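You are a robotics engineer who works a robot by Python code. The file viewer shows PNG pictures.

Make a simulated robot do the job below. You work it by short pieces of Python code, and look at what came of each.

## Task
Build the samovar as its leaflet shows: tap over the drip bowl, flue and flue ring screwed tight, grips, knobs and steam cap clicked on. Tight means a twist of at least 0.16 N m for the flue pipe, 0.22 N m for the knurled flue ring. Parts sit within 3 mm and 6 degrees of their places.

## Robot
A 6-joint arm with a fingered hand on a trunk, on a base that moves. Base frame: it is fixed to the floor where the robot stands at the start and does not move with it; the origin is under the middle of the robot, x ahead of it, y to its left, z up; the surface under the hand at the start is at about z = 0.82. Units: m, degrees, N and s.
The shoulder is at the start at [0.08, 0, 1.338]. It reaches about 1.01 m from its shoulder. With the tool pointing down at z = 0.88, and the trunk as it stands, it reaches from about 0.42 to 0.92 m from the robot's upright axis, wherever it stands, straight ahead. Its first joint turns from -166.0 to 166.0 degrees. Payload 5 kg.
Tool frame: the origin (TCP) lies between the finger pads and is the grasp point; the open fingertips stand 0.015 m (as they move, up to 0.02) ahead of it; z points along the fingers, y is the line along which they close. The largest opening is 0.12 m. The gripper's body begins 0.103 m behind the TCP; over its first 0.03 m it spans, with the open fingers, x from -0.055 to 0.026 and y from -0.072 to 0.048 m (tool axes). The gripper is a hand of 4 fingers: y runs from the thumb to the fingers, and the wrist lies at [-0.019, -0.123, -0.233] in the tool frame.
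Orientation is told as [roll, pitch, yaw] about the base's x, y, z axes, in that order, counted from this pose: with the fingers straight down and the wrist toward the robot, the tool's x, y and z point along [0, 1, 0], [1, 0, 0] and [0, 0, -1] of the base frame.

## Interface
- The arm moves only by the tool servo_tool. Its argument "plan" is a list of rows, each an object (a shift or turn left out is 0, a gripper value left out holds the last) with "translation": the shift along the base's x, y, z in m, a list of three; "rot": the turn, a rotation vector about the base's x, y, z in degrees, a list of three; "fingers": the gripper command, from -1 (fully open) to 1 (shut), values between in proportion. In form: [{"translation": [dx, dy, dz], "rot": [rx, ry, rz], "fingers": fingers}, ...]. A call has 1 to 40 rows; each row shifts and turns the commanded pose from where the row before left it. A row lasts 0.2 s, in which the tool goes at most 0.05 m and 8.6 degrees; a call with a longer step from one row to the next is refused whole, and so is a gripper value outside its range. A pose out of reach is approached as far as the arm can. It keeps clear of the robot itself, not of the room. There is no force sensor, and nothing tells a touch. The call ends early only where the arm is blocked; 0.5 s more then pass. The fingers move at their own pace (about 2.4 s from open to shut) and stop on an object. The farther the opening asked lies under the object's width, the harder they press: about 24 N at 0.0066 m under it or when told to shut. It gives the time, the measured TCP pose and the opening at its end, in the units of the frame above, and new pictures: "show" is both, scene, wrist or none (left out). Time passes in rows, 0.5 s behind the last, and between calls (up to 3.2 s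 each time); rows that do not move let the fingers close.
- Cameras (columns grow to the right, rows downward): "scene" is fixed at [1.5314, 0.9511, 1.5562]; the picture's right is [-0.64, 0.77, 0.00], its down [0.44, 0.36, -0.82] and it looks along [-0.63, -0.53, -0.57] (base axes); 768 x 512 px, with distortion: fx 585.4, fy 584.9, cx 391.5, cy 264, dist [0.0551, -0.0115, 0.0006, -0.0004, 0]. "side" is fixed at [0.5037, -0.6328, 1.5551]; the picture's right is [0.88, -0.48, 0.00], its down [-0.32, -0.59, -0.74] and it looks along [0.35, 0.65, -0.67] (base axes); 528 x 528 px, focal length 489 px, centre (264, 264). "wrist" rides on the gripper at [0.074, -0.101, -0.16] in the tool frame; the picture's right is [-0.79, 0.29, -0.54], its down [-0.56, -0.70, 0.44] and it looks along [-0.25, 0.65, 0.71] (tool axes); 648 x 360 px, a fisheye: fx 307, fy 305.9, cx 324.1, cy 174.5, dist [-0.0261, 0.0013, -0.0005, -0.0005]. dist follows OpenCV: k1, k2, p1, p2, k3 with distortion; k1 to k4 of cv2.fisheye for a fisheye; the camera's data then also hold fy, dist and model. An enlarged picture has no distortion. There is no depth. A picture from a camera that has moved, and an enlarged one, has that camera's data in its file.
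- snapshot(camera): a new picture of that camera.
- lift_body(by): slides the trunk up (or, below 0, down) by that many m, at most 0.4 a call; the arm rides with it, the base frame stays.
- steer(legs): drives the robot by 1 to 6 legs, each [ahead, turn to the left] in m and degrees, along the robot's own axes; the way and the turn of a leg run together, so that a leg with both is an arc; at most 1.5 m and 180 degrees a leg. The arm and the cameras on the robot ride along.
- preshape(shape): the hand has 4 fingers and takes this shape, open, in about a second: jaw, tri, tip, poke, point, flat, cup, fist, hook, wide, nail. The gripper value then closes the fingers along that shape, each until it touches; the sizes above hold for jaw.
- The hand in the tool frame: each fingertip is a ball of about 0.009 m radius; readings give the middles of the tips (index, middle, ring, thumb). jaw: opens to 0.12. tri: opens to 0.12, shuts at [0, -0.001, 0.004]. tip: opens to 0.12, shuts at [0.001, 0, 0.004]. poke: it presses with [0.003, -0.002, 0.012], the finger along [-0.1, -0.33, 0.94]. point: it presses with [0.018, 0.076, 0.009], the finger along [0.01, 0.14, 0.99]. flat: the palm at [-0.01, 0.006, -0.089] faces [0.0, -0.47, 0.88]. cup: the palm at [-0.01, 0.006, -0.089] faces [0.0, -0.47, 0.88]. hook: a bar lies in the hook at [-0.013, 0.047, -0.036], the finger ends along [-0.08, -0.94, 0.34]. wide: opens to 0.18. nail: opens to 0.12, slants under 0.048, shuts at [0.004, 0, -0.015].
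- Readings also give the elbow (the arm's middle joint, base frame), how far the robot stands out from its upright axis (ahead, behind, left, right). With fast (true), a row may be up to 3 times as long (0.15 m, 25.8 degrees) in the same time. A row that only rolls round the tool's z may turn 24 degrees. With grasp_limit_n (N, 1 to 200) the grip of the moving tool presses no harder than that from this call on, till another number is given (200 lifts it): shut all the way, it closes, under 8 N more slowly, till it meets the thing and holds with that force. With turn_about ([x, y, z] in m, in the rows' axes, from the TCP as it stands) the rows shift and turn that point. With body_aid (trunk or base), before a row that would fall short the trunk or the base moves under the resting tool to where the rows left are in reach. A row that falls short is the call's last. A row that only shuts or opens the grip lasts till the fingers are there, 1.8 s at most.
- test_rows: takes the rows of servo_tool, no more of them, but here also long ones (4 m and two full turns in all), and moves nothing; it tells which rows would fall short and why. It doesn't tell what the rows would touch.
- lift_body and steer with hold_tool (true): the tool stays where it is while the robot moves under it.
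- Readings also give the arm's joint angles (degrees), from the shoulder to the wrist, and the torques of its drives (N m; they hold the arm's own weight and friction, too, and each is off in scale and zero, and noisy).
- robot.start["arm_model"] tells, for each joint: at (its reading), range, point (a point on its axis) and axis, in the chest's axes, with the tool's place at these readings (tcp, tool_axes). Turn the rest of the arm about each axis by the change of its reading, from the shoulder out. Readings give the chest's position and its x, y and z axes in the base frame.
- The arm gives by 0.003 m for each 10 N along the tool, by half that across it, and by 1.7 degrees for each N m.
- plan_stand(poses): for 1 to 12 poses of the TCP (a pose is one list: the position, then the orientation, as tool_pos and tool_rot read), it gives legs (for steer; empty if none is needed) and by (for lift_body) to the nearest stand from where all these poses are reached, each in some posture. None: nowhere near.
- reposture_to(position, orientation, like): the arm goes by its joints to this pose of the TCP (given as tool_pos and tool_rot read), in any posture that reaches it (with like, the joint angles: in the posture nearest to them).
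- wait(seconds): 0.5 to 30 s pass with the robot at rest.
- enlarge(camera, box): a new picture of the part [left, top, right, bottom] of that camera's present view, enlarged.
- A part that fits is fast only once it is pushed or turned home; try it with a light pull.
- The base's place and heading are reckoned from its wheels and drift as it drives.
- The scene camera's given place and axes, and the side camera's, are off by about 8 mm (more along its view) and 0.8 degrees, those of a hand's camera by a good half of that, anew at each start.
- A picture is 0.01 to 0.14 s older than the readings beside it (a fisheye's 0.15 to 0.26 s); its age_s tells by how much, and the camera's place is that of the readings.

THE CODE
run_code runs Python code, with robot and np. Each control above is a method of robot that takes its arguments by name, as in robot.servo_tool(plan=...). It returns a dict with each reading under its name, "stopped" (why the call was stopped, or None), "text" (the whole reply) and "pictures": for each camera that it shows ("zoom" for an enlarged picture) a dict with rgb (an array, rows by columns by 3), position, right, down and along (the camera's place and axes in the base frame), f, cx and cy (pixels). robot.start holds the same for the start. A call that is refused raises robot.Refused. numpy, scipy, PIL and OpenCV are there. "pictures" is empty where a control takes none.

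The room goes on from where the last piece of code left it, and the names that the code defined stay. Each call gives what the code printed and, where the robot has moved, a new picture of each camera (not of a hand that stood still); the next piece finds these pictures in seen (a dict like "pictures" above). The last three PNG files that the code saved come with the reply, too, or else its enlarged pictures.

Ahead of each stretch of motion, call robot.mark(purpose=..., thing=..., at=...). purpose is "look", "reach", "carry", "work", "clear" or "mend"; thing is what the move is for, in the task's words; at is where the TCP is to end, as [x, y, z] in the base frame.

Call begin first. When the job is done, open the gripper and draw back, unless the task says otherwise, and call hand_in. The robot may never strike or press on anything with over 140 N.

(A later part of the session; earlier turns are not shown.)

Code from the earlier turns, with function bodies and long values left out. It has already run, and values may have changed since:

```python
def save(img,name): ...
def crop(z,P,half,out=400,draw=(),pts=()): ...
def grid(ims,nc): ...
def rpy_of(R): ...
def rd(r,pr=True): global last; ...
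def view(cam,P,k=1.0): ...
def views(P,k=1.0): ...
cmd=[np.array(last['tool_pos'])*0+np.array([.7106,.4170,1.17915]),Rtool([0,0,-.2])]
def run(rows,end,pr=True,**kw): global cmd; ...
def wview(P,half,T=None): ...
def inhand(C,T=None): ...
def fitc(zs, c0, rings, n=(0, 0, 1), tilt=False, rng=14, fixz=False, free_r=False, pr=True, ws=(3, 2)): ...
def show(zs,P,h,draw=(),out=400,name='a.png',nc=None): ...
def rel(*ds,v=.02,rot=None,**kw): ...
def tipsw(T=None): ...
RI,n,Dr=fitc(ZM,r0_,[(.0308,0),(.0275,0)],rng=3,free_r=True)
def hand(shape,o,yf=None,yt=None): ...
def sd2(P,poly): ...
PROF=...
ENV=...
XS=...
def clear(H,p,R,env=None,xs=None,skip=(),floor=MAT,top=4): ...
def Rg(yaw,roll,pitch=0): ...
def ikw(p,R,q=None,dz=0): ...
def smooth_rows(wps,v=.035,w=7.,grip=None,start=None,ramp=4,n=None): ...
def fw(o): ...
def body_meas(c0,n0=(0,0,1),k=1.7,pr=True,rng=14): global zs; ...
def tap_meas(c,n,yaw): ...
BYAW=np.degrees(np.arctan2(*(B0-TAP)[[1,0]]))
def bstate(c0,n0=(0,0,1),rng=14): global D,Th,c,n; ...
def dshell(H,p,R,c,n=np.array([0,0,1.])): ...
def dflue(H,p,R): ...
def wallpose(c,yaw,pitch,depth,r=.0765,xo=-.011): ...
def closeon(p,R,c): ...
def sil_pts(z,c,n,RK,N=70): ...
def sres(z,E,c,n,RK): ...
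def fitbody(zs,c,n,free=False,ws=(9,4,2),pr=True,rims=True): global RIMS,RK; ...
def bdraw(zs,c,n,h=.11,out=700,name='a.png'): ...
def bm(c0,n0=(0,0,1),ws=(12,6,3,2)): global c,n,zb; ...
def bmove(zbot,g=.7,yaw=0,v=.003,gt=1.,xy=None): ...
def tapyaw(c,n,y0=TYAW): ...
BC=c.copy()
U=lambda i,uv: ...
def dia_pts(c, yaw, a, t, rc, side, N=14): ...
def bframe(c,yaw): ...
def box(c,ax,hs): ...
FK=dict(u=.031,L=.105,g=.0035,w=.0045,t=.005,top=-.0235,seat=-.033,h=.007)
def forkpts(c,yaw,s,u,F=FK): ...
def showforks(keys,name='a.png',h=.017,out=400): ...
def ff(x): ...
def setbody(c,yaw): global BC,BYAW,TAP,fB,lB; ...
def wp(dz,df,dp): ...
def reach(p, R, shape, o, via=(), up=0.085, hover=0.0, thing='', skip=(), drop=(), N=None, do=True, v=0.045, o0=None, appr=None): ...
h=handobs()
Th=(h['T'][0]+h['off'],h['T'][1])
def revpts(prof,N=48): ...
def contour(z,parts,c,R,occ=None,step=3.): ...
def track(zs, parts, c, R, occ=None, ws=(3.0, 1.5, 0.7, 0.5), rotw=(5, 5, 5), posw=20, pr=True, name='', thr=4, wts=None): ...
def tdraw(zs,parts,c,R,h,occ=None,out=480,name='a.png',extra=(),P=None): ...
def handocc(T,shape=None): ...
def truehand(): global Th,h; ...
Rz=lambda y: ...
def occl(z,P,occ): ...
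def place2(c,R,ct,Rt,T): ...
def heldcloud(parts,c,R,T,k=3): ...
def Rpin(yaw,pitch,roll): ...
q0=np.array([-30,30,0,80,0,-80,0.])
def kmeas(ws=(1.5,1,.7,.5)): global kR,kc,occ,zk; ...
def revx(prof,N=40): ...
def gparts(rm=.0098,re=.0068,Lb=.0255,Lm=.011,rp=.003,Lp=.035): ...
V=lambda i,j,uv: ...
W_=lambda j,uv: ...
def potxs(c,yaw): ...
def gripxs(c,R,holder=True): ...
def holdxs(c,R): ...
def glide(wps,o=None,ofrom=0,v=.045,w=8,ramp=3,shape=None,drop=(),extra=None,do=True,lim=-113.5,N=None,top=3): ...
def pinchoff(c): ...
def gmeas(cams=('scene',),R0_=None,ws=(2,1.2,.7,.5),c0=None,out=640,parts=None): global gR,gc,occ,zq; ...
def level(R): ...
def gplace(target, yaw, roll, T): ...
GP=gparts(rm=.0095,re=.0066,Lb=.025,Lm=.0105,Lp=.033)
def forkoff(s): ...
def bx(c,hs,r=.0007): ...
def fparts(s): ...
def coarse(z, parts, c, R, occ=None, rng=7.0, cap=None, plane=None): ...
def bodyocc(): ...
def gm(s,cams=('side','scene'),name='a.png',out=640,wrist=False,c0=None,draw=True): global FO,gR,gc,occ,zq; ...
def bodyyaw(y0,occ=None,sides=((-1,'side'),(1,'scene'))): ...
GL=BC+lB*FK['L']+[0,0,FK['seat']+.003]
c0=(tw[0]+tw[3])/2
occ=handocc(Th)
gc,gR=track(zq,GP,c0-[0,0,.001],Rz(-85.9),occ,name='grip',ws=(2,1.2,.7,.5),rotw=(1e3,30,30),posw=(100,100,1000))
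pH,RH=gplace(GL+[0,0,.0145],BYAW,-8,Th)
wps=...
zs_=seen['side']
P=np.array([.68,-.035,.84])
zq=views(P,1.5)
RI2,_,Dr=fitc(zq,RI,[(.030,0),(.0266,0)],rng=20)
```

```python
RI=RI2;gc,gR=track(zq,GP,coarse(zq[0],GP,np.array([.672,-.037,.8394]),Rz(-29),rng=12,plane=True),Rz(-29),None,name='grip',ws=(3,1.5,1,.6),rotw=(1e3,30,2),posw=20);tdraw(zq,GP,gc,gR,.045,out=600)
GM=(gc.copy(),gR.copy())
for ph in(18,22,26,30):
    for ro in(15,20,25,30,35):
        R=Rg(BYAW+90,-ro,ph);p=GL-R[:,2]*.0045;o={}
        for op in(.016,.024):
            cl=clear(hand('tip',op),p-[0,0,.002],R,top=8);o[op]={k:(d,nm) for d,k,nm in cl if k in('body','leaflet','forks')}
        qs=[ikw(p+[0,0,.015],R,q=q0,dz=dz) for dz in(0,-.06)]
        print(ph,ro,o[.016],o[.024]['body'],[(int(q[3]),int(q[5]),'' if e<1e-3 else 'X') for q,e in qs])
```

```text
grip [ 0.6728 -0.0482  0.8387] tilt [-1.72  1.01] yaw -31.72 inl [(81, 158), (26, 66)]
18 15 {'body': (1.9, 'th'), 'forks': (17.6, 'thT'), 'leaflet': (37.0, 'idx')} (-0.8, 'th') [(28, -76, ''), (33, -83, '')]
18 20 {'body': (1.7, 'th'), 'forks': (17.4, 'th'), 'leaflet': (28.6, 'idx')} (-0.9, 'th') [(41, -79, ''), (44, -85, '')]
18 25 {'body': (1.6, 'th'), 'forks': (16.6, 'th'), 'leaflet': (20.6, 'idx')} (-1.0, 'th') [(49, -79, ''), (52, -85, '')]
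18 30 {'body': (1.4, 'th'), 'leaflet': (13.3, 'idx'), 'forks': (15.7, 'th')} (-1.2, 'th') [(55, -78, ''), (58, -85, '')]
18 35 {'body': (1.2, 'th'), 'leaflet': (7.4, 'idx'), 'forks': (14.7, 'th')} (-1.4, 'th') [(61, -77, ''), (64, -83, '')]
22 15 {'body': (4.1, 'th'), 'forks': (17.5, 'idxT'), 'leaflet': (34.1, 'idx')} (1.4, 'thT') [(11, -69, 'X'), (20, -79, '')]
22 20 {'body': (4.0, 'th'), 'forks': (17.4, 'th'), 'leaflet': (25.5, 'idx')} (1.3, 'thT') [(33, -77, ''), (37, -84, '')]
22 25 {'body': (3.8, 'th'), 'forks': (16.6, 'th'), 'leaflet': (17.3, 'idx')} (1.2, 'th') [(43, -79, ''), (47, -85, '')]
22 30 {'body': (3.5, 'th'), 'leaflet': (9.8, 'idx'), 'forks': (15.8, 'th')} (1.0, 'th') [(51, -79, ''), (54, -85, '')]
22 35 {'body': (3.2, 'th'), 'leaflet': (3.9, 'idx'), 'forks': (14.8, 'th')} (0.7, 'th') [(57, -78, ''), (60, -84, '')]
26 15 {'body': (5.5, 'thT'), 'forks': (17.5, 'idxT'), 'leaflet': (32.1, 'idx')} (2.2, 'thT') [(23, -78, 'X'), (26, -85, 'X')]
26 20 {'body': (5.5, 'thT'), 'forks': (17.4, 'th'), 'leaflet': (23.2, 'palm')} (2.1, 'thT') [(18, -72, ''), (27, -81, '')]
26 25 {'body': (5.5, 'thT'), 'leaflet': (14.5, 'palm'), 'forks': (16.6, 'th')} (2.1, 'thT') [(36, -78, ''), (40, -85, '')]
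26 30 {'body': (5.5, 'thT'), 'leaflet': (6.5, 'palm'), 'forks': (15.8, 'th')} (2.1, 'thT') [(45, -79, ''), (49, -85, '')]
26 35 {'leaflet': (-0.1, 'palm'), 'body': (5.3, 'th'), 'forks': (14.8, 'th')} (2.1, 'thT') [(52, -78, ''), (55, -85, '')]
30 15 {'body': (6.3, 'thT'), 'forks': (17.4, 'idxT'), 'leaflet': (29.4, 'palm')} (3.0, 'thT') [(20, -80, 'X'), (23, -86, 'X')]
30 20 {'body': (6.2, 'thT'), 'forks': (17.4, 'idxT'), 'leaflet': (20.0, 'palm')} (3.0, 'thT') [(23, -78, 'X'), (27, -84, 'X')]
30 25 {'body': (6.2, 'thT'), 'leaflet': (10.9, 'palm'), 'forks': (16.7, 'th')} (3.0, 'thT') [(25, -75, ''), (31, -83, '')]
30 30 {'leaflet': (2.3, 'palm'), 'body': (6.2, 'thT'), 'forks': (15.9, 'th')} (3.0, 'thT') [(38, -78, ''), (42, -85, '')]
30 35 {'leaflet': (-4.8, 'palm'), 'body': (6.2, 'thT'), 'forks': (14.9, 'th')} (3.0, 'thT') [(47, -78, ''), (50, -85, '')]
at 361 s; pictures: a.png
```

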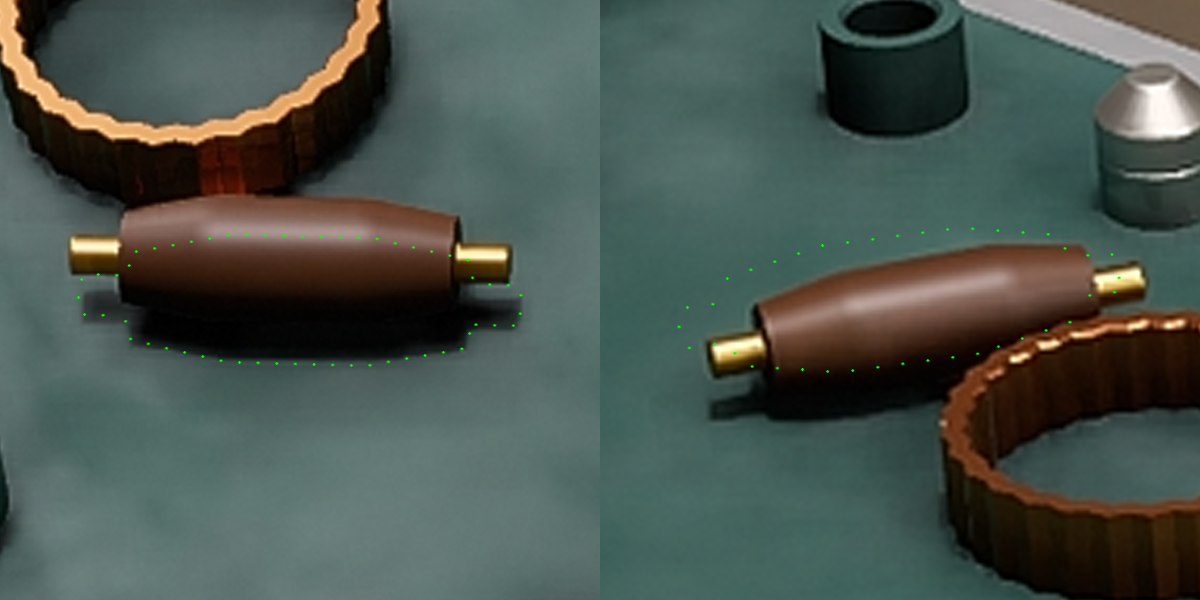

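```python
zq=views(np.array([.674,-.041,.84]),1.)
gc,gR=track(zq,GP,np.array([.6748,-.0405,.8392]),Rz(-31.7),None,name='grip',ws=(3,1.5,1,.6),rotw=(1e3,30,2),posw=20);tdraw(zq,GP,gc,gR,.045,out=500);GM=(gc.copy(),gR.copy())
ENV['ring']=('ring',np.r_[RI[:2],.83]);XS['grip1']=gripxs(*GM);print(PROF['ring'])
u=np.array([.68,.73,0]);u/=np.linalg.norm(u);Rn=Rg(47,-8,-25);thl=np.array([0,-.0235,.004])
tp=lambda s,z:np.r_[RI[:2],z]+u*s-Rn@thl
wps=[(cmd[0]+[-.018,0,.026],None),(np.array([.78,.45,1.095]),None),(np.array([.72,.33,1.085]),Rg(5,-4)),(np.array([.70,.12,.96]),Rg(38,-8,-18)),(tp(.008,.875),Rn),(tp(.010,.8415),Rn)]
rows,end=glide(wps,o=.029,ofrom=3,v=.042,ramp=4,do=False,drop=('ring',),top=4)
for s in(.01,.03,.042):
    H=hand('tip',.029);A={k:v[:,:3]@Rn.T+tp(s,.8415) for k,v in H.items()};cr=np.r_[RI[:2],.83]+u*max(0,s-.0176)
    print(s,{k:round(float((sd2(np.c_[np.hypot(*(W-cr)[:,:2].T),W[:,2]-.83],[(.0266,0),(.03,0),(.03,.014),(.0266,.014)])-H[k][:,3]).min()*1e3),1) for k,W in A.items()},clear(H,tp(s,.8415),Rn,top=4))
```

```text
grip [ 0.6747 -0.0404  0.8389] tilt [ 0.1  -0.06] yaw -29.57 inl [(176, 236), (140, 162)]
[(0.0305, 0), (0.0305, 0.014)]
19 rows; qmin [ -46.   -4.   44.  -33. -107.  -73.] qmax [ 18.  61. 126.  55. -67.  42.] step 14.0 err 0.0 OK
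 sweep [(7.0, 'floor', 'thT', 18), (9.8, 'forks', 'thT', 0), (21.4, 'body', 'idxT', 1), (33.6, 'flue', 'ring', 2)]
 sweep [(2.9, 'floor', 'thT', 15), (17.5, 'body', 'idxT', 2), (27.6, 'grip1', 'th', 15), (32.1, 'knobA', 'th', 15)]
0.01 {'idx': 26.9, 'idxT': 19.4, 'mid': 37.6, 'midT': 53.4, 'ring': 44.9, 'ringT': 61.5, 'th': 11.7, 'thT': 7.8, 'palm': 95.5, 'wrist': 101.1} [(-11.1, 'ring', 'thT'), (2.9, 'floor', 'thT'), (27.6, 'grip1', 'th'), (32.1, 'knobA', 'th')]
0.03 {'idx': 32.6, 'idxT': 25.8, 'mid': 36.9, 'midT': 51.5, 'ring': 44.9, 'ringT': 61.6, 'th': 7.9, 'thT': 0.2, 'palm': 95.1, 'wrist': 97.7} [(-9.7, 'ring', 'thT'), (2.9, 'floor', 'thT'), (40.9, 'strainer', 'idx'), (42.6, 'knobA', 'th')]
0.042 {'idx': 32.6, 'idxT': 25.8, 'mid': 36.9, 'midT': 51.5, 'ring': 44.9, 'ringT': 61.6, 'th': 7.9, 'thT': 0.2, 'palm': 95.1, 'wrist': 97.7} [(-2.8, 'ring', 'th'), (2.9, 'floor', 'thT'), (43.1, 'strainer', 'th'), (50.6, 'knobA', 'th')]
at 363 s; pictures: a.png
```

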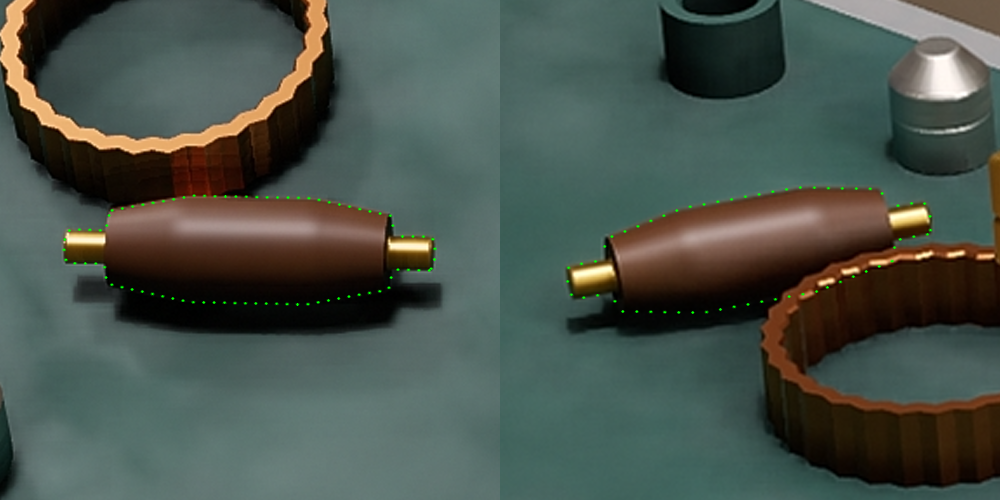

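```python
robot.mark(purpose='mend',thing='flue ring',at=[float(x) for x in tp(.043,.841)])
wps[-1]=(tp(.010,.841),Rn)
rows,end=glide(wps,o=.029,ofrom=3,v=.042,ramp=5,drop=('ring',),top=2)
truehand();tw=tipsw(Th);print(tw[3],np.round((tw[3]-np.r_[RI[:2],.841]-u*.01)*1e3,1))
dz=np.clip(.841-tw[3][2],-.003,.003)
rows,end=smooth_rows([(tp(.043,.841+dz),None)],v=.008,ramp=2);run(rows,end,pr=False)
zq=views(RI+u*.02,1.4);RI2,_,Dr=fitc(zq,RI+u*.0254,[(.030,0),(.0266,0)],rng=30,fixz=True);show(zq,RI+u*.0,.08,draw=Dr,out=500)
```

```text
20 rows; qmin [ -46.   -4.   44.  -33. -107.  -73.] qmax [ 18.  61. 126.  55. -67.  42.] step 13.0 err 0.0 OK
 sweep [(6.5, 'floor', 'thT', 19), (9.7, 'forks', 'thT', 0)]
 sweep [(2.4, 'floor', 'thT', 16), (17.9, 'body', 'idxT', 2)]
 meas-cmd mm [-0.1 -1.6  1.1] deg [ 0.2   0.06 -0.32] 
 open 0.029 [[0.0013, 0.024, 0.0055], [-0.011, -0.0039, -0.056], [-0.0325, -0.0076, -0.065], [0.0006, -0.024, 0.0023]]
[0.6842 0.0185 0.843 ] [-2.2 -0.9  2. ]
 meas-cmd mm [-0.4 -1.7  1.8] deg [-0.02  0.27 -0.32] 
 fit [0.6958 0.0289 0.8441] tilt deg [-0. -0.] r [0.03   0.0266] inl [125, 145]
at 370 s; pictures: scene, wrist, side, a.png
```

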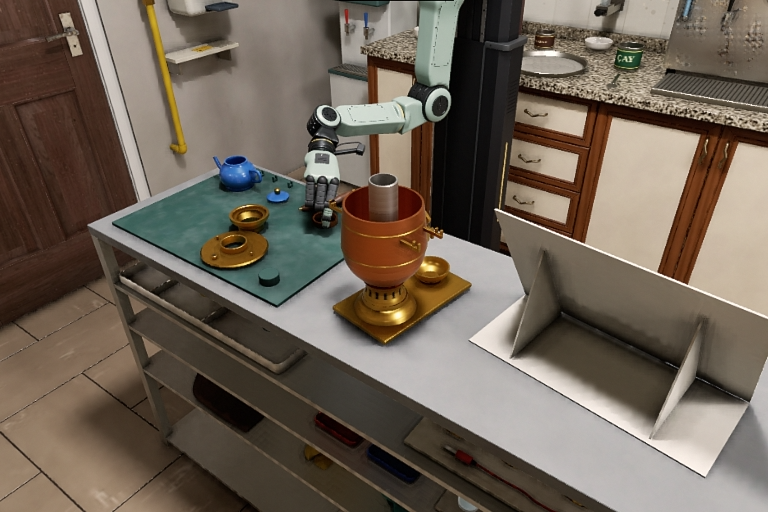

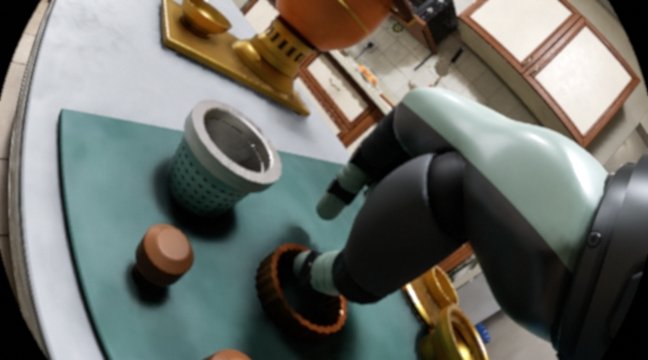

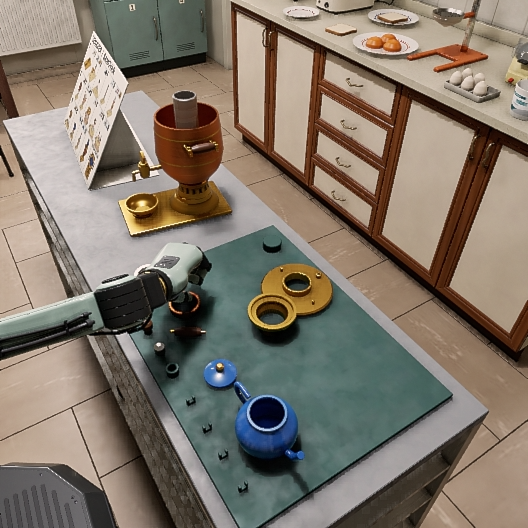

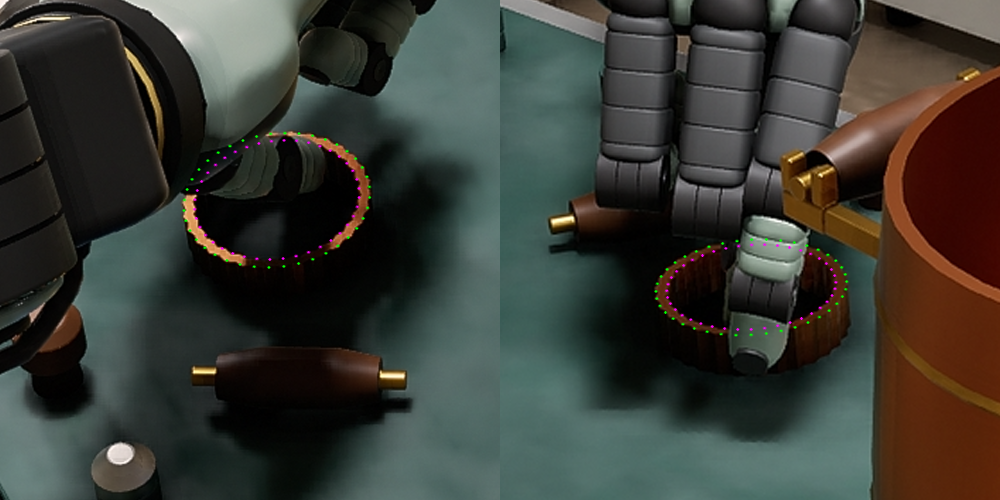

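```python
RI=RI2;ENV['ring']=('ring',np.r_[RI[:2],.83])
gc,gR=track([view('side',GM[0])],GP,*GM,None,name='grip',ws=(1.5,1,.6),rotw=(1e3,300,2),posw=(20,20,3000));GM=(gc.copy(),gR.copy());XS['grip1']=gripxs(*GM)
gy=np.degrees(np.arctan2(gR[1,0],gR[0,0]));Rp=Rg(gy+90,-24,-1.5);pp=GM[0]+[0,0,.001]-Rp@np.array([.0005,0,.0043])
robot.mark(purpose='reach',thing='wooden grip',at=[float(x) for x in pp])
wps=[(cmd[0]-u*.005+[0,0,.024],None),(pp+[.004,.008,.036],Rp),(pp+[0,0,.022],Rp),(pp+[.0005,.001,.004],Rp)]
rows,end=glide(wps,v=.022,w=6,ramp=3,drop=('ring',),top=3);print(clear(hand('tip',.029),pp,Rp))
d,tw=pinchoff(GM[0])
zq=views(GM[0],1.)+[wview(GM[0],.05,Th)];show(zq,GM[0]+[0,0,.005],.05,draw=[tw[[0,3]]],out=520)
```

```text
grip [ 0.6747 -0.0405  0.8389] tilt [ 0.1  -0.06] yaw -28.81 inl [(181, 237)]
11 rows; qmin [ 13.  -3. 101.  34. -82. -86.] qmax [ 19.  -1. 114.  53. -64. -69.] step 4.0 err 0.0 OK
 sweep [(2.9, 'floor', 'thT', 0), (4.5, 'grip1', 'thT', 10), (25.2, 'cap', 'th', 10)]
 meas-cmd mm [-0.4 -1.   0.8] deg [ 0.36  0.03 -0.09] 
 open 0.0287 [[0.0013, 0.024, 0.0055], [-0.011, -0.0039, -0.056], [-0.0325, -0.0076, -0.065], [0.0005, -0.0258, 0.0033]]
[(0.2, 'ring', 'idx'), (1.2, 'floor', 'thT'), (5.4, 'grip1', 'thT'), (22.8, 'cap', 'th')]
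 mid-part mm [-1.5 -0.   6. ] tool axes [-1.2 -0.6 -6.1] idx-th [24.2 43.6 -0.8] hand off [-0.9  0.6  0.5] 2
at 373 s; pictures: scene, wrist, side, a.png
```

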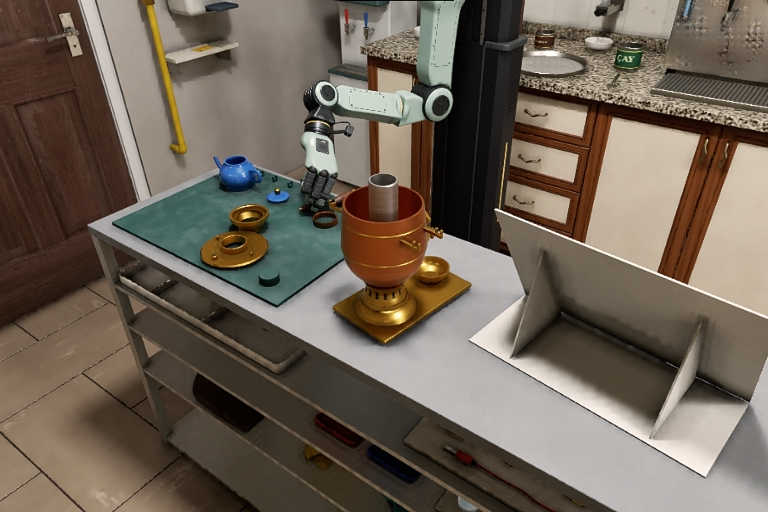

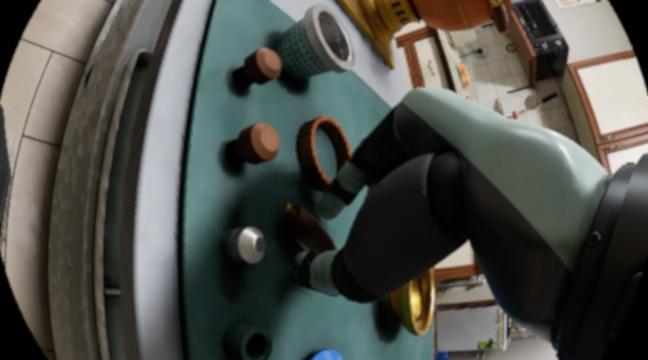

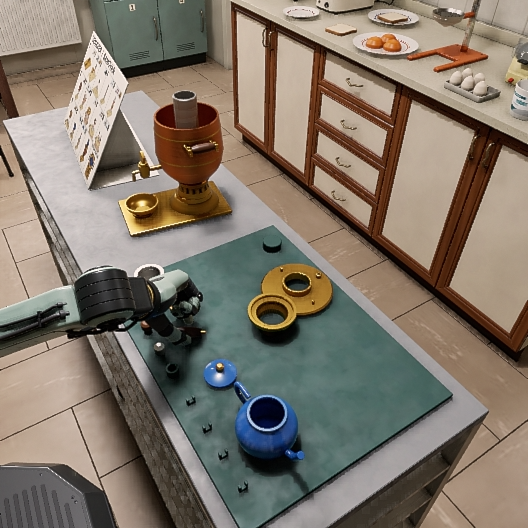

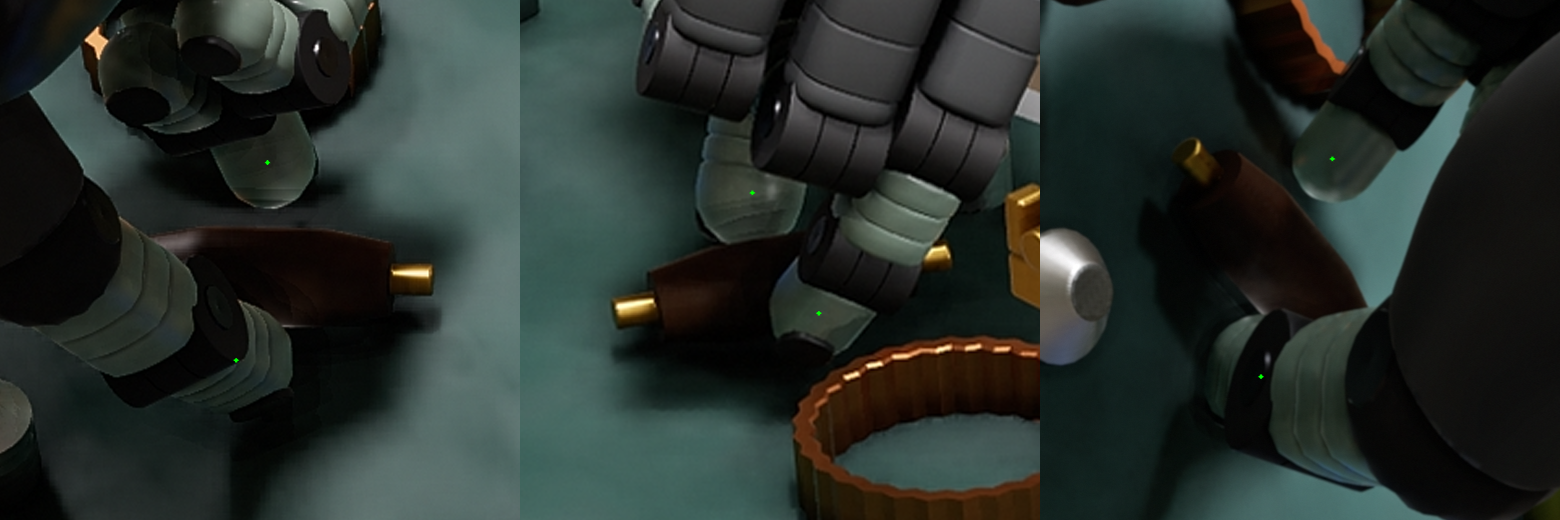

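```python
rel([.001,0,-.0056],v=.003,pr=False);d,tw=pinchoff(GM[0])
assert d[2]<.0018
run([{'fingers':1.0}],cmd,pr=False,grasp_limit_n=8);print(last['opening'],last['fingertips'])
assert .010<last['opening']<.021
robot.mark(purpose='carry',thing='wooden grip',at=[float(x) for x in GL])
rel([0,0,.02],v=.007,pr=False);print(last['opening'],last['fingertips']);XS.pop('grip1')
truehand();tw=tipsw(Th);c0=(tw[0]+tw[3])/2;occ=handocc(Th);zq=views(c0,1.)+[wview(c0,.05,Th)]
gc,gR=track(zq[:2],GP,c0-[0,0,.001],GM[1],occ,name='grip',ws=(2,1.2,.7,.5),rotw=(1e3,3,3),posw=50);tdraw(zq,GP,gc,gR,.05,occ,out=520);print(np.round(inhand(gc,Th)*1e3,1),np.round((gc-c0)*1e3,1),np.degrees(gR[2,0]))
```

```text
meas-cmd mm [-1.5 -2.3  2.9] deg [ 0.09 -0.05 -0.29] 
 mid-part mm [-0.8 -0.3  1.9] tool axes [-0.3 -0.6 -2. ] idx-th [23.2 41.4 -0.7] hand off [-0.7  0.6  0. ] 2
Traceback (most recent call last):
  File "code172", line 2, in <module>
    assert d[2]<.0018
           ^^^^^^^^^^
AssertionError
at 374 s; pictures: scene, wrist, side, 833_zoom.png
```

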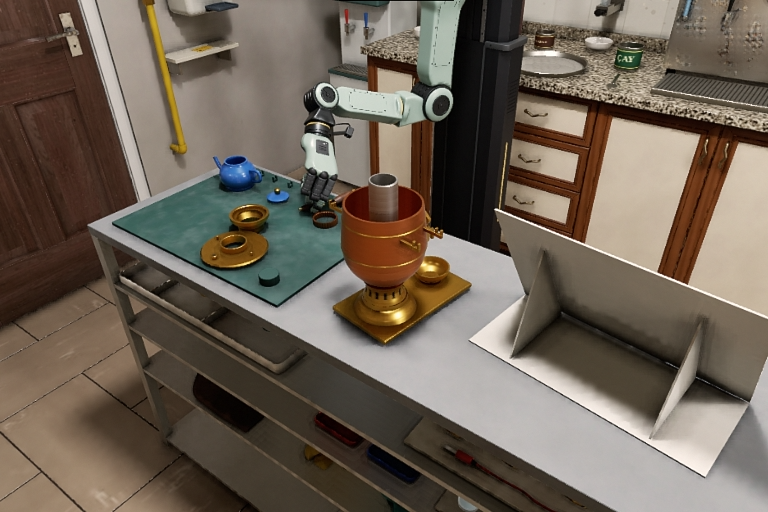

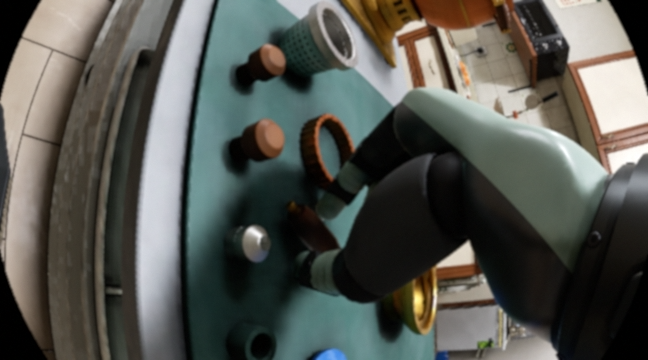

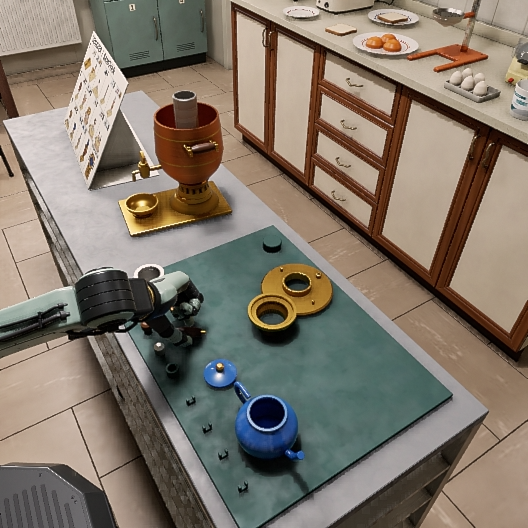

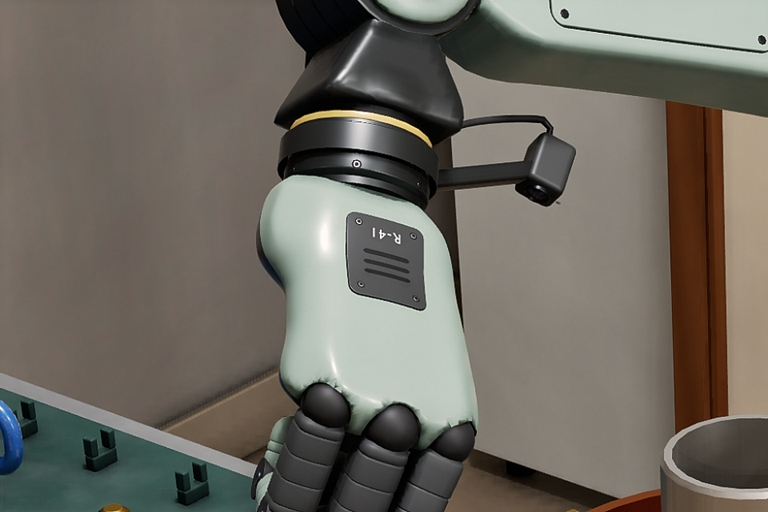

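```python
run([{'fingers':1.0}],cmd,pr=False,grasp_limit_n=8);print(last['opening'],last['fingertips']);d,tw=pinchoff(GM[0])
assert .010<last['opening']<.021
robot.mark(purpose='carry',thing='wooden grip',at=[float(x) for x in GL])
rel([0,0,.022],v=.007,pr=False);print(last['opening'],last['fingertips']);XS.pop('grip1')
truehand();tw=tipsw(Th);c0=(tw[0]+tw[3])/2;occ=handocc(Th);zq=views(c0,1.)+[wview(c0,.05,Th)]
gc,gR=track(zq[:2],GP,c0-[0,0,.001],GM[1],occ,name='grip',ws=(2,1.2,.7,.5),rotw=(1e3,3,3),posw=50);tdraw(zq,GP,gc,gR,.05,occ,out=520);print(np.round(inhand(gc,Th)*1e3,1),np.round((gc-c0)*1e3,1),np.degrees(gR[2,0]))
```

```text
meas-cmd mm [-0.2 -2.2  3.9] deg [ 0.35 -0.19 -0.19] 
0.0122 [[0.0024, 0.0164, 0.0046], [-0.011, -0.0039, -0.056], [-0.0331, -0.0071, -0.0655], [-0.0009, -0.0188, 0.0043]]
 mid-part mm [-0.4 -0.7  2. ] tool axes [-0.8 -0.8 -1.8] idx-th [14.6 32.2 -0.4] hand off [-1.   1.4 -1. ] 2
 meas-cmd mm [ 0.5 -3.   1.6] deg [ 0.22 -0.01 -0.09] 
0.0115 [[0.002, 0.0147, 0.0052], [-0.0104, -0.0043, -0.0654], [-0.0319, -0.0075, -0.0734], [-0.0001, -0.0177, 0.004]]
  grip [ 0.6739 -0.0425  0.8594] tilt [ 1.96 -1.03] yaw -26.32 inl [(126, 133), (61, 96)]
[ 2.2 -1.7  6.1] [-0.6  0.1 -1.9] -2.2087854521335024
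at 377 s; pictures: scene, wrist, side, a.png
```

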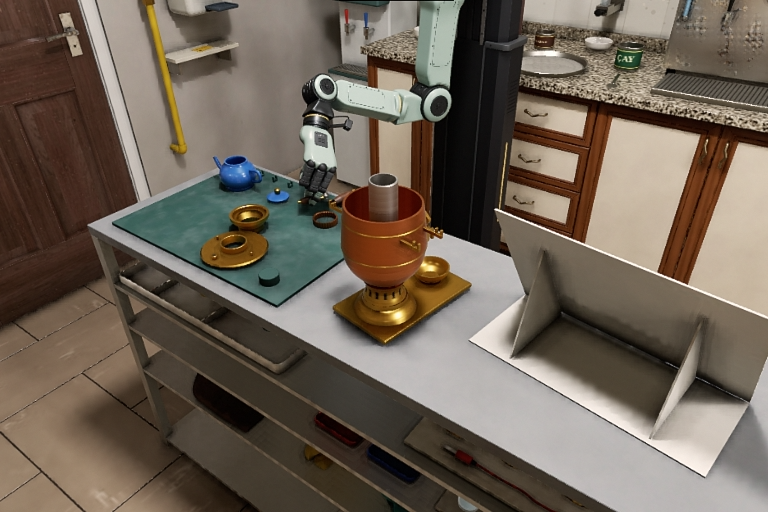

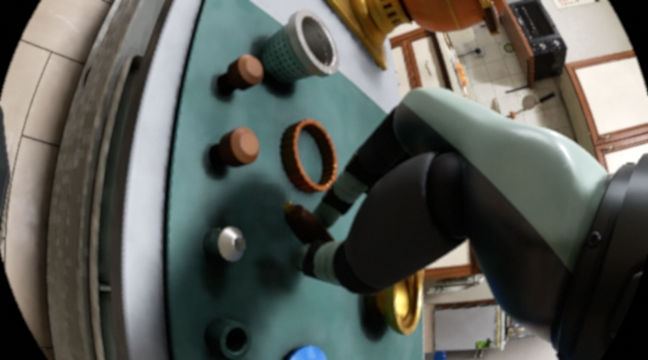

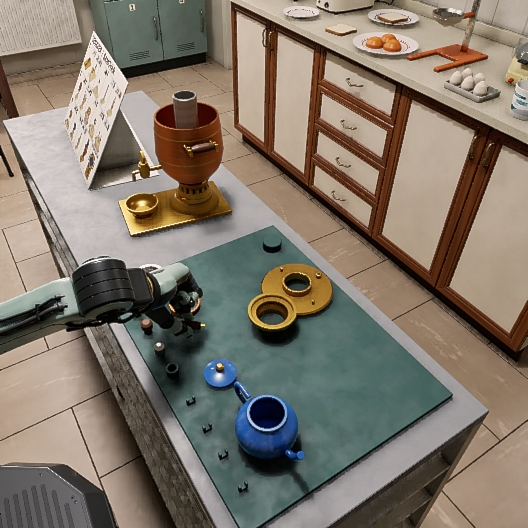

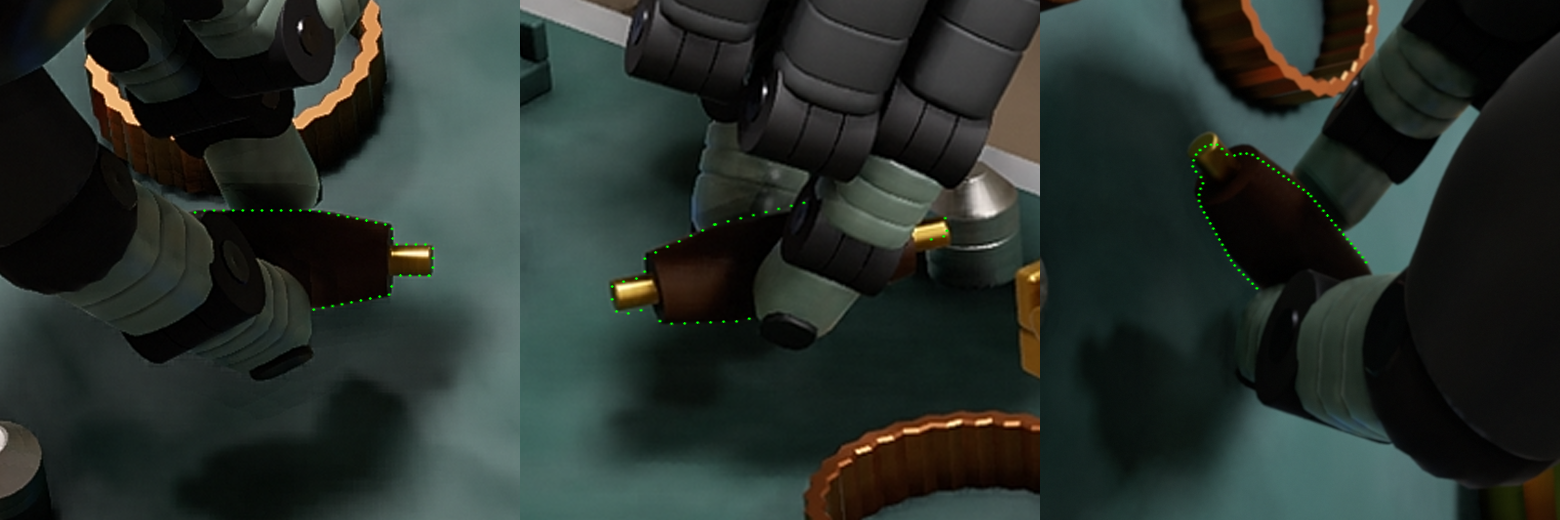

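```python
g_prev=gc.copy();R_prev=gR.copy();wprev=zq[2]
rd(robot.wait(seconds=2),False);print(last['opening'],last['fingertips'],last['t'])
truehand();tw=tipsw(Th);c0=(tw[0]+tw[3])/2;occ=handocc(Th);zq=views(c0,1.)+[wview(c0,.05,Th)]
gc,gR=track(zq[:2],GP,gc,gR,occ,name='grip',ws=(1.5,1,.7,.5),rotw=(1e3,3,3),posw=50);tdraw(zq,GP,gc,gR,.05,occ,out=520);print(np.round(inhand(gc,Th)*1e3,1),np.round((gc-c0)*1e3,1),np.degrees(gR[2,0]),np.round((gc-g_prev)*1e3,1))
```

```text
0.0116 [[0.002, 0.0147, 0.0052], [-0.0104, -0.0043, -0.0654], [-0.0319, -0.0075, -0.0734], [-0.0001, -0.0177, 0.004]] 378.5
  grip [ 0.6737 -0.0423  0.8589] tilt [ 1.98 -1.04] yaw -26.18 inl [(125, 134), (61, 99)]
[ 2.3 -1.7  6. ] [-0.7  0.2 -1.9] -2.232548373950355 [-0.2  0.1 -0.5]
at 379 s; pictures: scene, wrist, side, a.png
```

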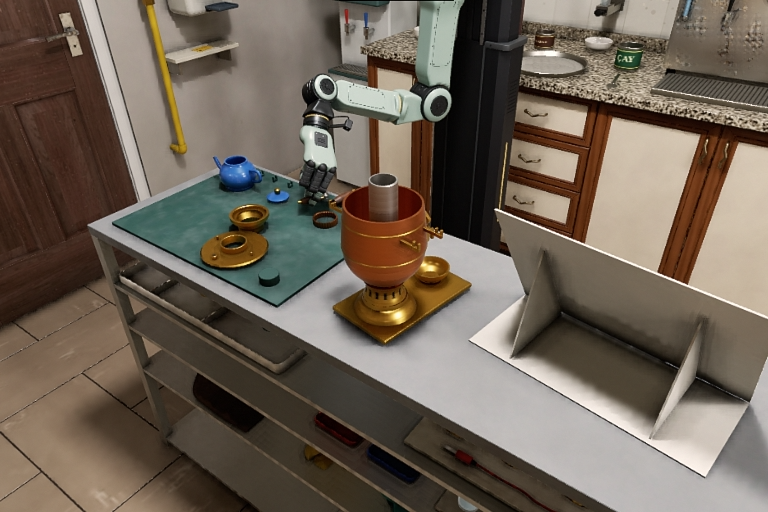

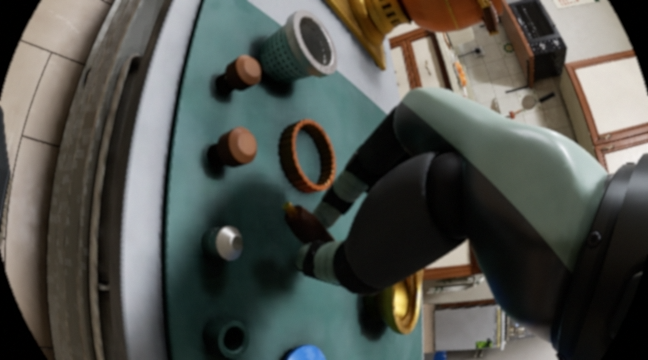

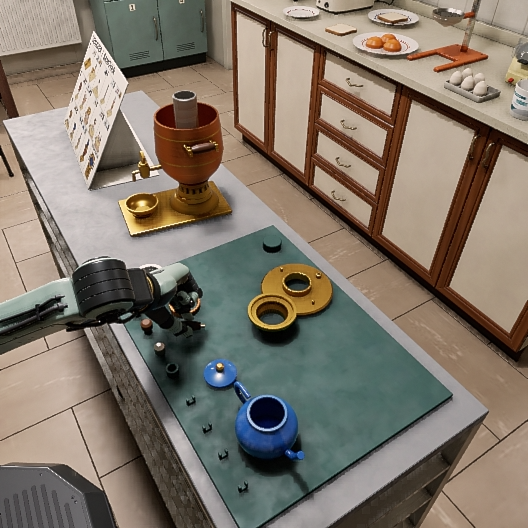

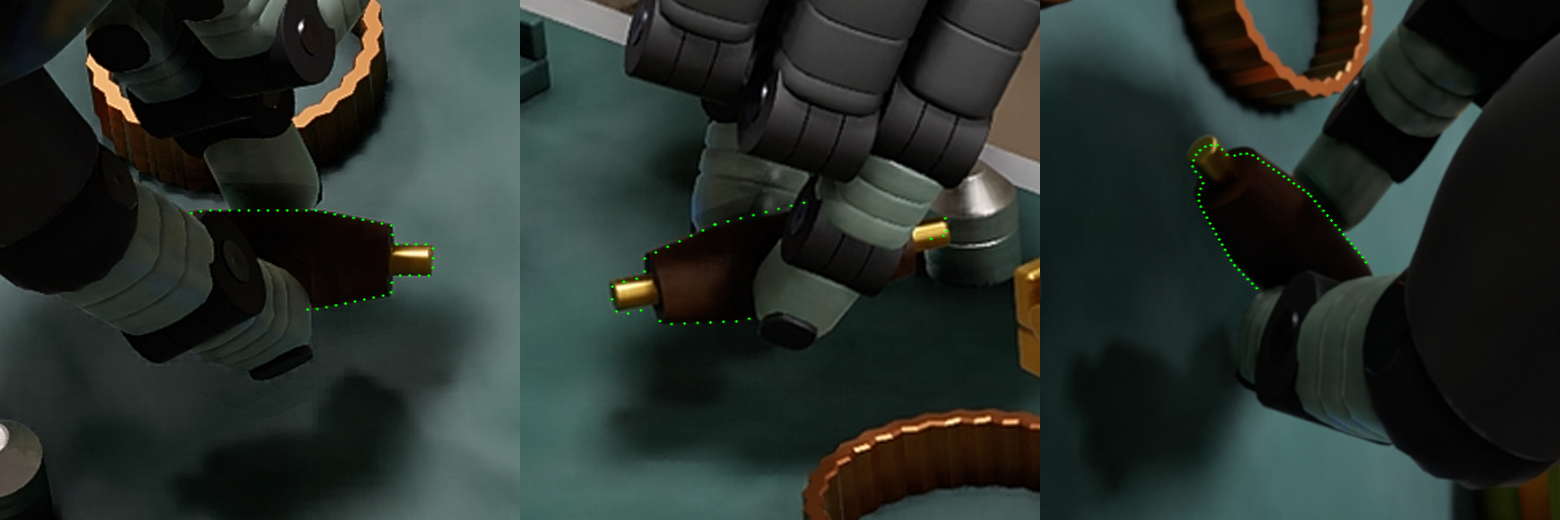

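```python
gin=(inhand(gc,Th),Th[1].T@gR)
pH,RH=gplace(GL+[0,0,.0145],BYAW,-23,Th);print(pH,rpy_of(RH))
pS,_=gplace(GL,BYAW,-23,Th);print(clear(hand('tip',.014),pS,RH),clear(hand('tip',.022),pS,RH))
wps=[(cmd[0]+[.005,.03,.06],None),(np.array([.73,.25,1.085]),Rg(72,-26,5)),(np.array([.785,.40,1.115]),Rg(80,-26,12)),(pH+[-.012,.002,.04],RH),(pH+[0,.001,.016],RH),(pH,RH)]
rows,end=glide(wps,v=.034,ramp=5,extra=heldcloud(GP,gc,gR,Th),top=7,do=False)
```

```text
[0.8615 0.4631 1.0544] [-27.2445  21.1694  83.2525]
[(7.1, 'body', 'th'), (16.0, 'forks', 'idxT'), (19.1, 'leaflet', 'idx'), (52.2, 'flue', 'th')] [(4.6, 'body', 'th'), (17.4, 'forks', 'idxT'), (19.1, 'leaflet', 'idx'), (49.5, 'flue', 'th')]
25 rows; qmin [ -39.   -2.   46.   -3. -105.  -83.] qmax [ 18.  61. 125.  34. -78. -52.] step 12.0 err 0.0 OK
 sweep [(3.9, 'forks', 'held', 24), (11.1, 'body', 'th', 24), (19.5, 'flue', 'held', 17), (20.6, 'floor', 'held', 0), (21.4, 'ring', 'idx', 0), (27.2, 'leaflet', 'idx', 24), (33.9, 'knobA', 'held', 0)]
at 379 s; pictures: none, as the robot has not moved
```

```python
run(rows+[{}],end,pr=False);print(last['opening'],last['fingertips'])
FO=np.zeros(3);G,o=gm(1,cams=('scene',),wrist=True,out=700);print(h['off'],len(h['obs']))
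```

```text
meas-cmd mm [ 2.5 -1.7 -0.5] deg [ 0.17  0.02 -0.07] 
0.0104 [[0.0016, 0.0151, 0.006], [-0.0111, -0.0026, -0.0653], [-0.0322, -0.006, -0.0756], [-0.001, -0.0171, 0.0046]]
  fork [0.862  0.4597 1.0412] tilt [0. 0.] yaw -3.9 inl [(82, 154), (93, 128)]
  grip [0.8626 0.4592 1.047 ] tilt [-0.02 22.25] yaw -5.56 inl [(101, 126), (105, 127)]
  fork moved [0.3 0.6 6.7] pins from seats (along, left, up) mm [array([0.6, 0.4, 4.6]), array([ 0.6, -1.3,  6.9])] in hand [ 2.7 -0.7  7. ] open 0.0104
[-0.0018  0.0012 -0.0002] 2
at 384 s; pictures: scene, wrist, side, a.png
```

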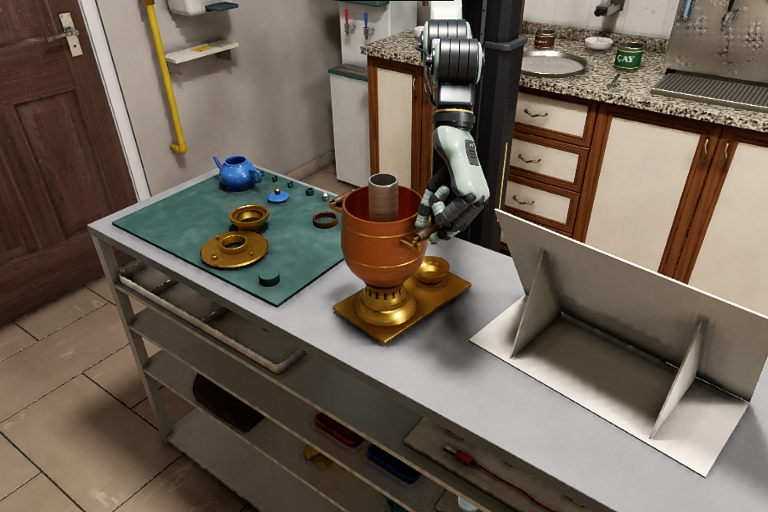

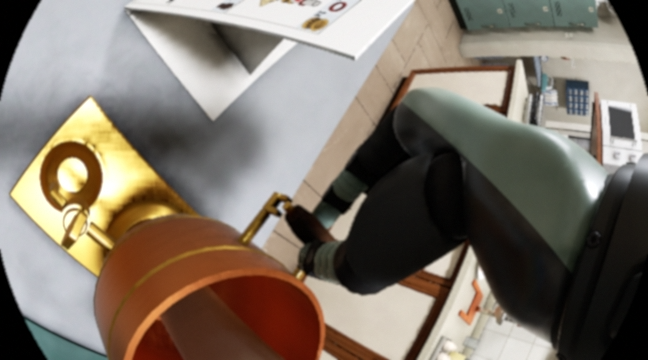

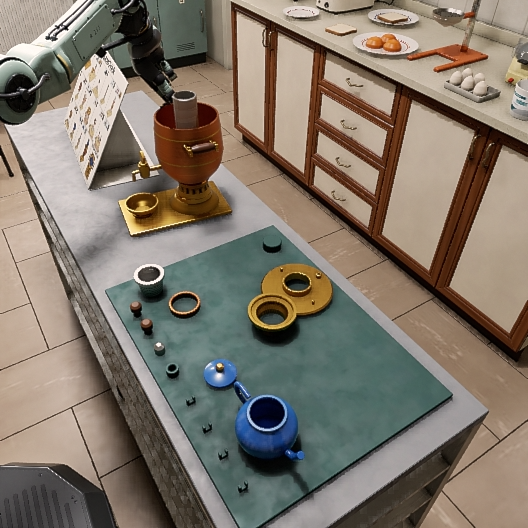

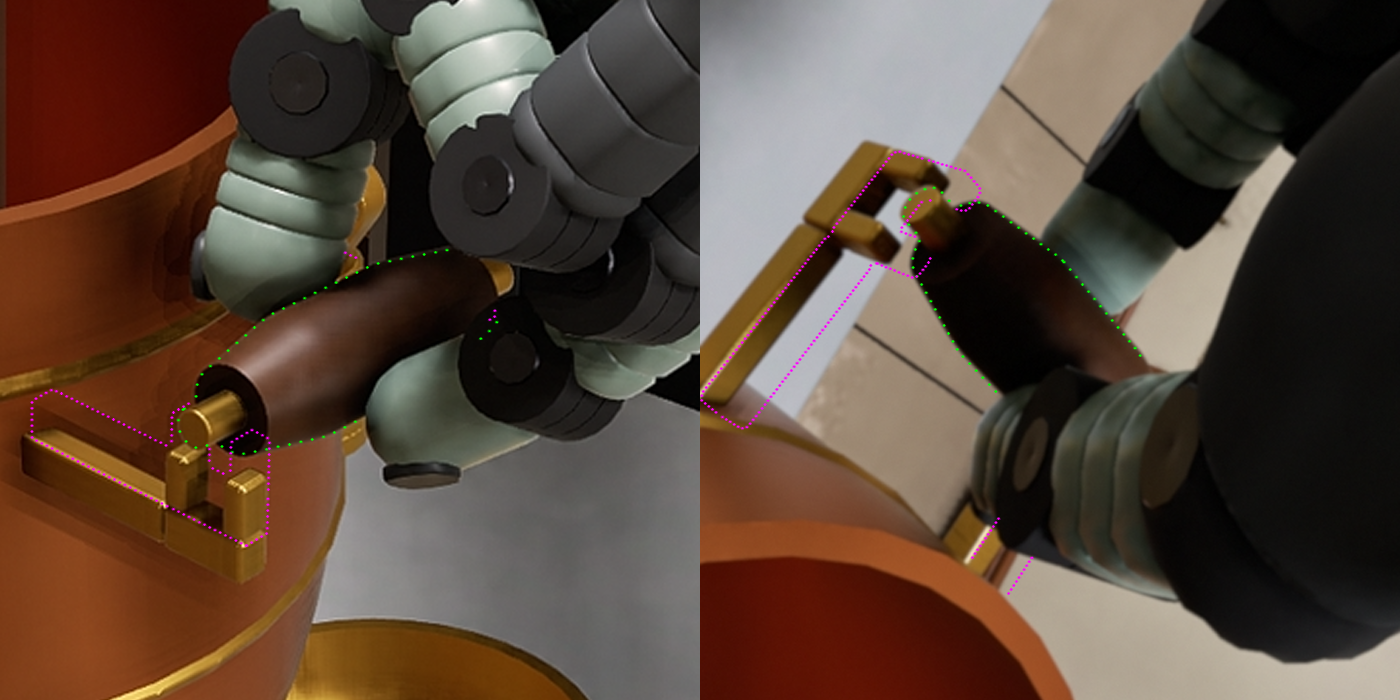

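```python
def gm(s,cams=('side','scene'),name='a.png',out=640,wrist=False,draw=True):
    global gc,gR,zq,occ,FO
    truehand();c0=Th[0]+Th[1]@gin[0];R0_=Th[1]@gin[1];occ=np.vstack([handocc(Th),bodyocc()]);f,l=bframe(BC,BYAW);G=BC+l*s*FK['L']+[0,0,FK['seat']+.003];FP=fparts(s)
    zq=[view(cm,c0,1.) for cm in cams]+([wview(c0,.055,Th)] if wrist else []);og=np.vstack([occ,gripxs(c0,R0_)])
    Gs,Rs=track(zq,FP,G+FO*.7,Rz(BYAW),og,ws=(2,1.5,1,.6),rotw=(1e3,1e3,1e3),posw=(100,100,30),name='fork')
    gc,gR=track(zq,GP,c0,R0_,occ,name='grip',ws=(2,1.2,.7,.5),rotw=(1e3,5,5),posw=100)
    o=[gc+gR[:,0]*u*FK['u']-(Gs+f*u*FK['u']) for u in(-1,1)];FO=Gs-G
    print('  fork moved',np.round(FO*1e3,1),'pins from seats (along, left, up) mm',[np.round(np.array([x@f,x@l,x[2]])*1e3,1) for x in o],'in hand',np.round(inhand(gc,Th)*1e3,1),'open',last['opening'])
    if draw: save(grid([crop(z,gc,.05,out,draw=[contour(z,GP,gc,gR,occ,step=6)[0]@gR.T+gc,contour(z,FP,Gs,Rz(BYAW),og,step=3)[0]@Rz(BYAW).T+Gs]) for z in zq],len(zq)),name)
    return Gs,o
FO=np.zeros(3);gin=(inhand(gc,Th),Th[1].T@gR);G,o=gm(1,cams=('scene',),wrist=True,out=700)
```

```text
fork [0.8617 0.4595 1.0345] tilt [0. 0.] yaw -3.91 inl [(138, 175), (165, 211)]
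  grip [0.8626 0.4592 1.047 ] tilt [ 0.1  22.24] yaw -5.57 inl [(100, 132), (104, 128)]
  fork moved [-0.   0.4  0.1] pins from seats (along, left, up) mm [array([ 0.9,  0.6, 11.3]), array([ 0.8, -1.1, 13.6])] in hand [ 2.7 -0.7  7. ] open 0.0104
at 384 s; pictures: a.png
```

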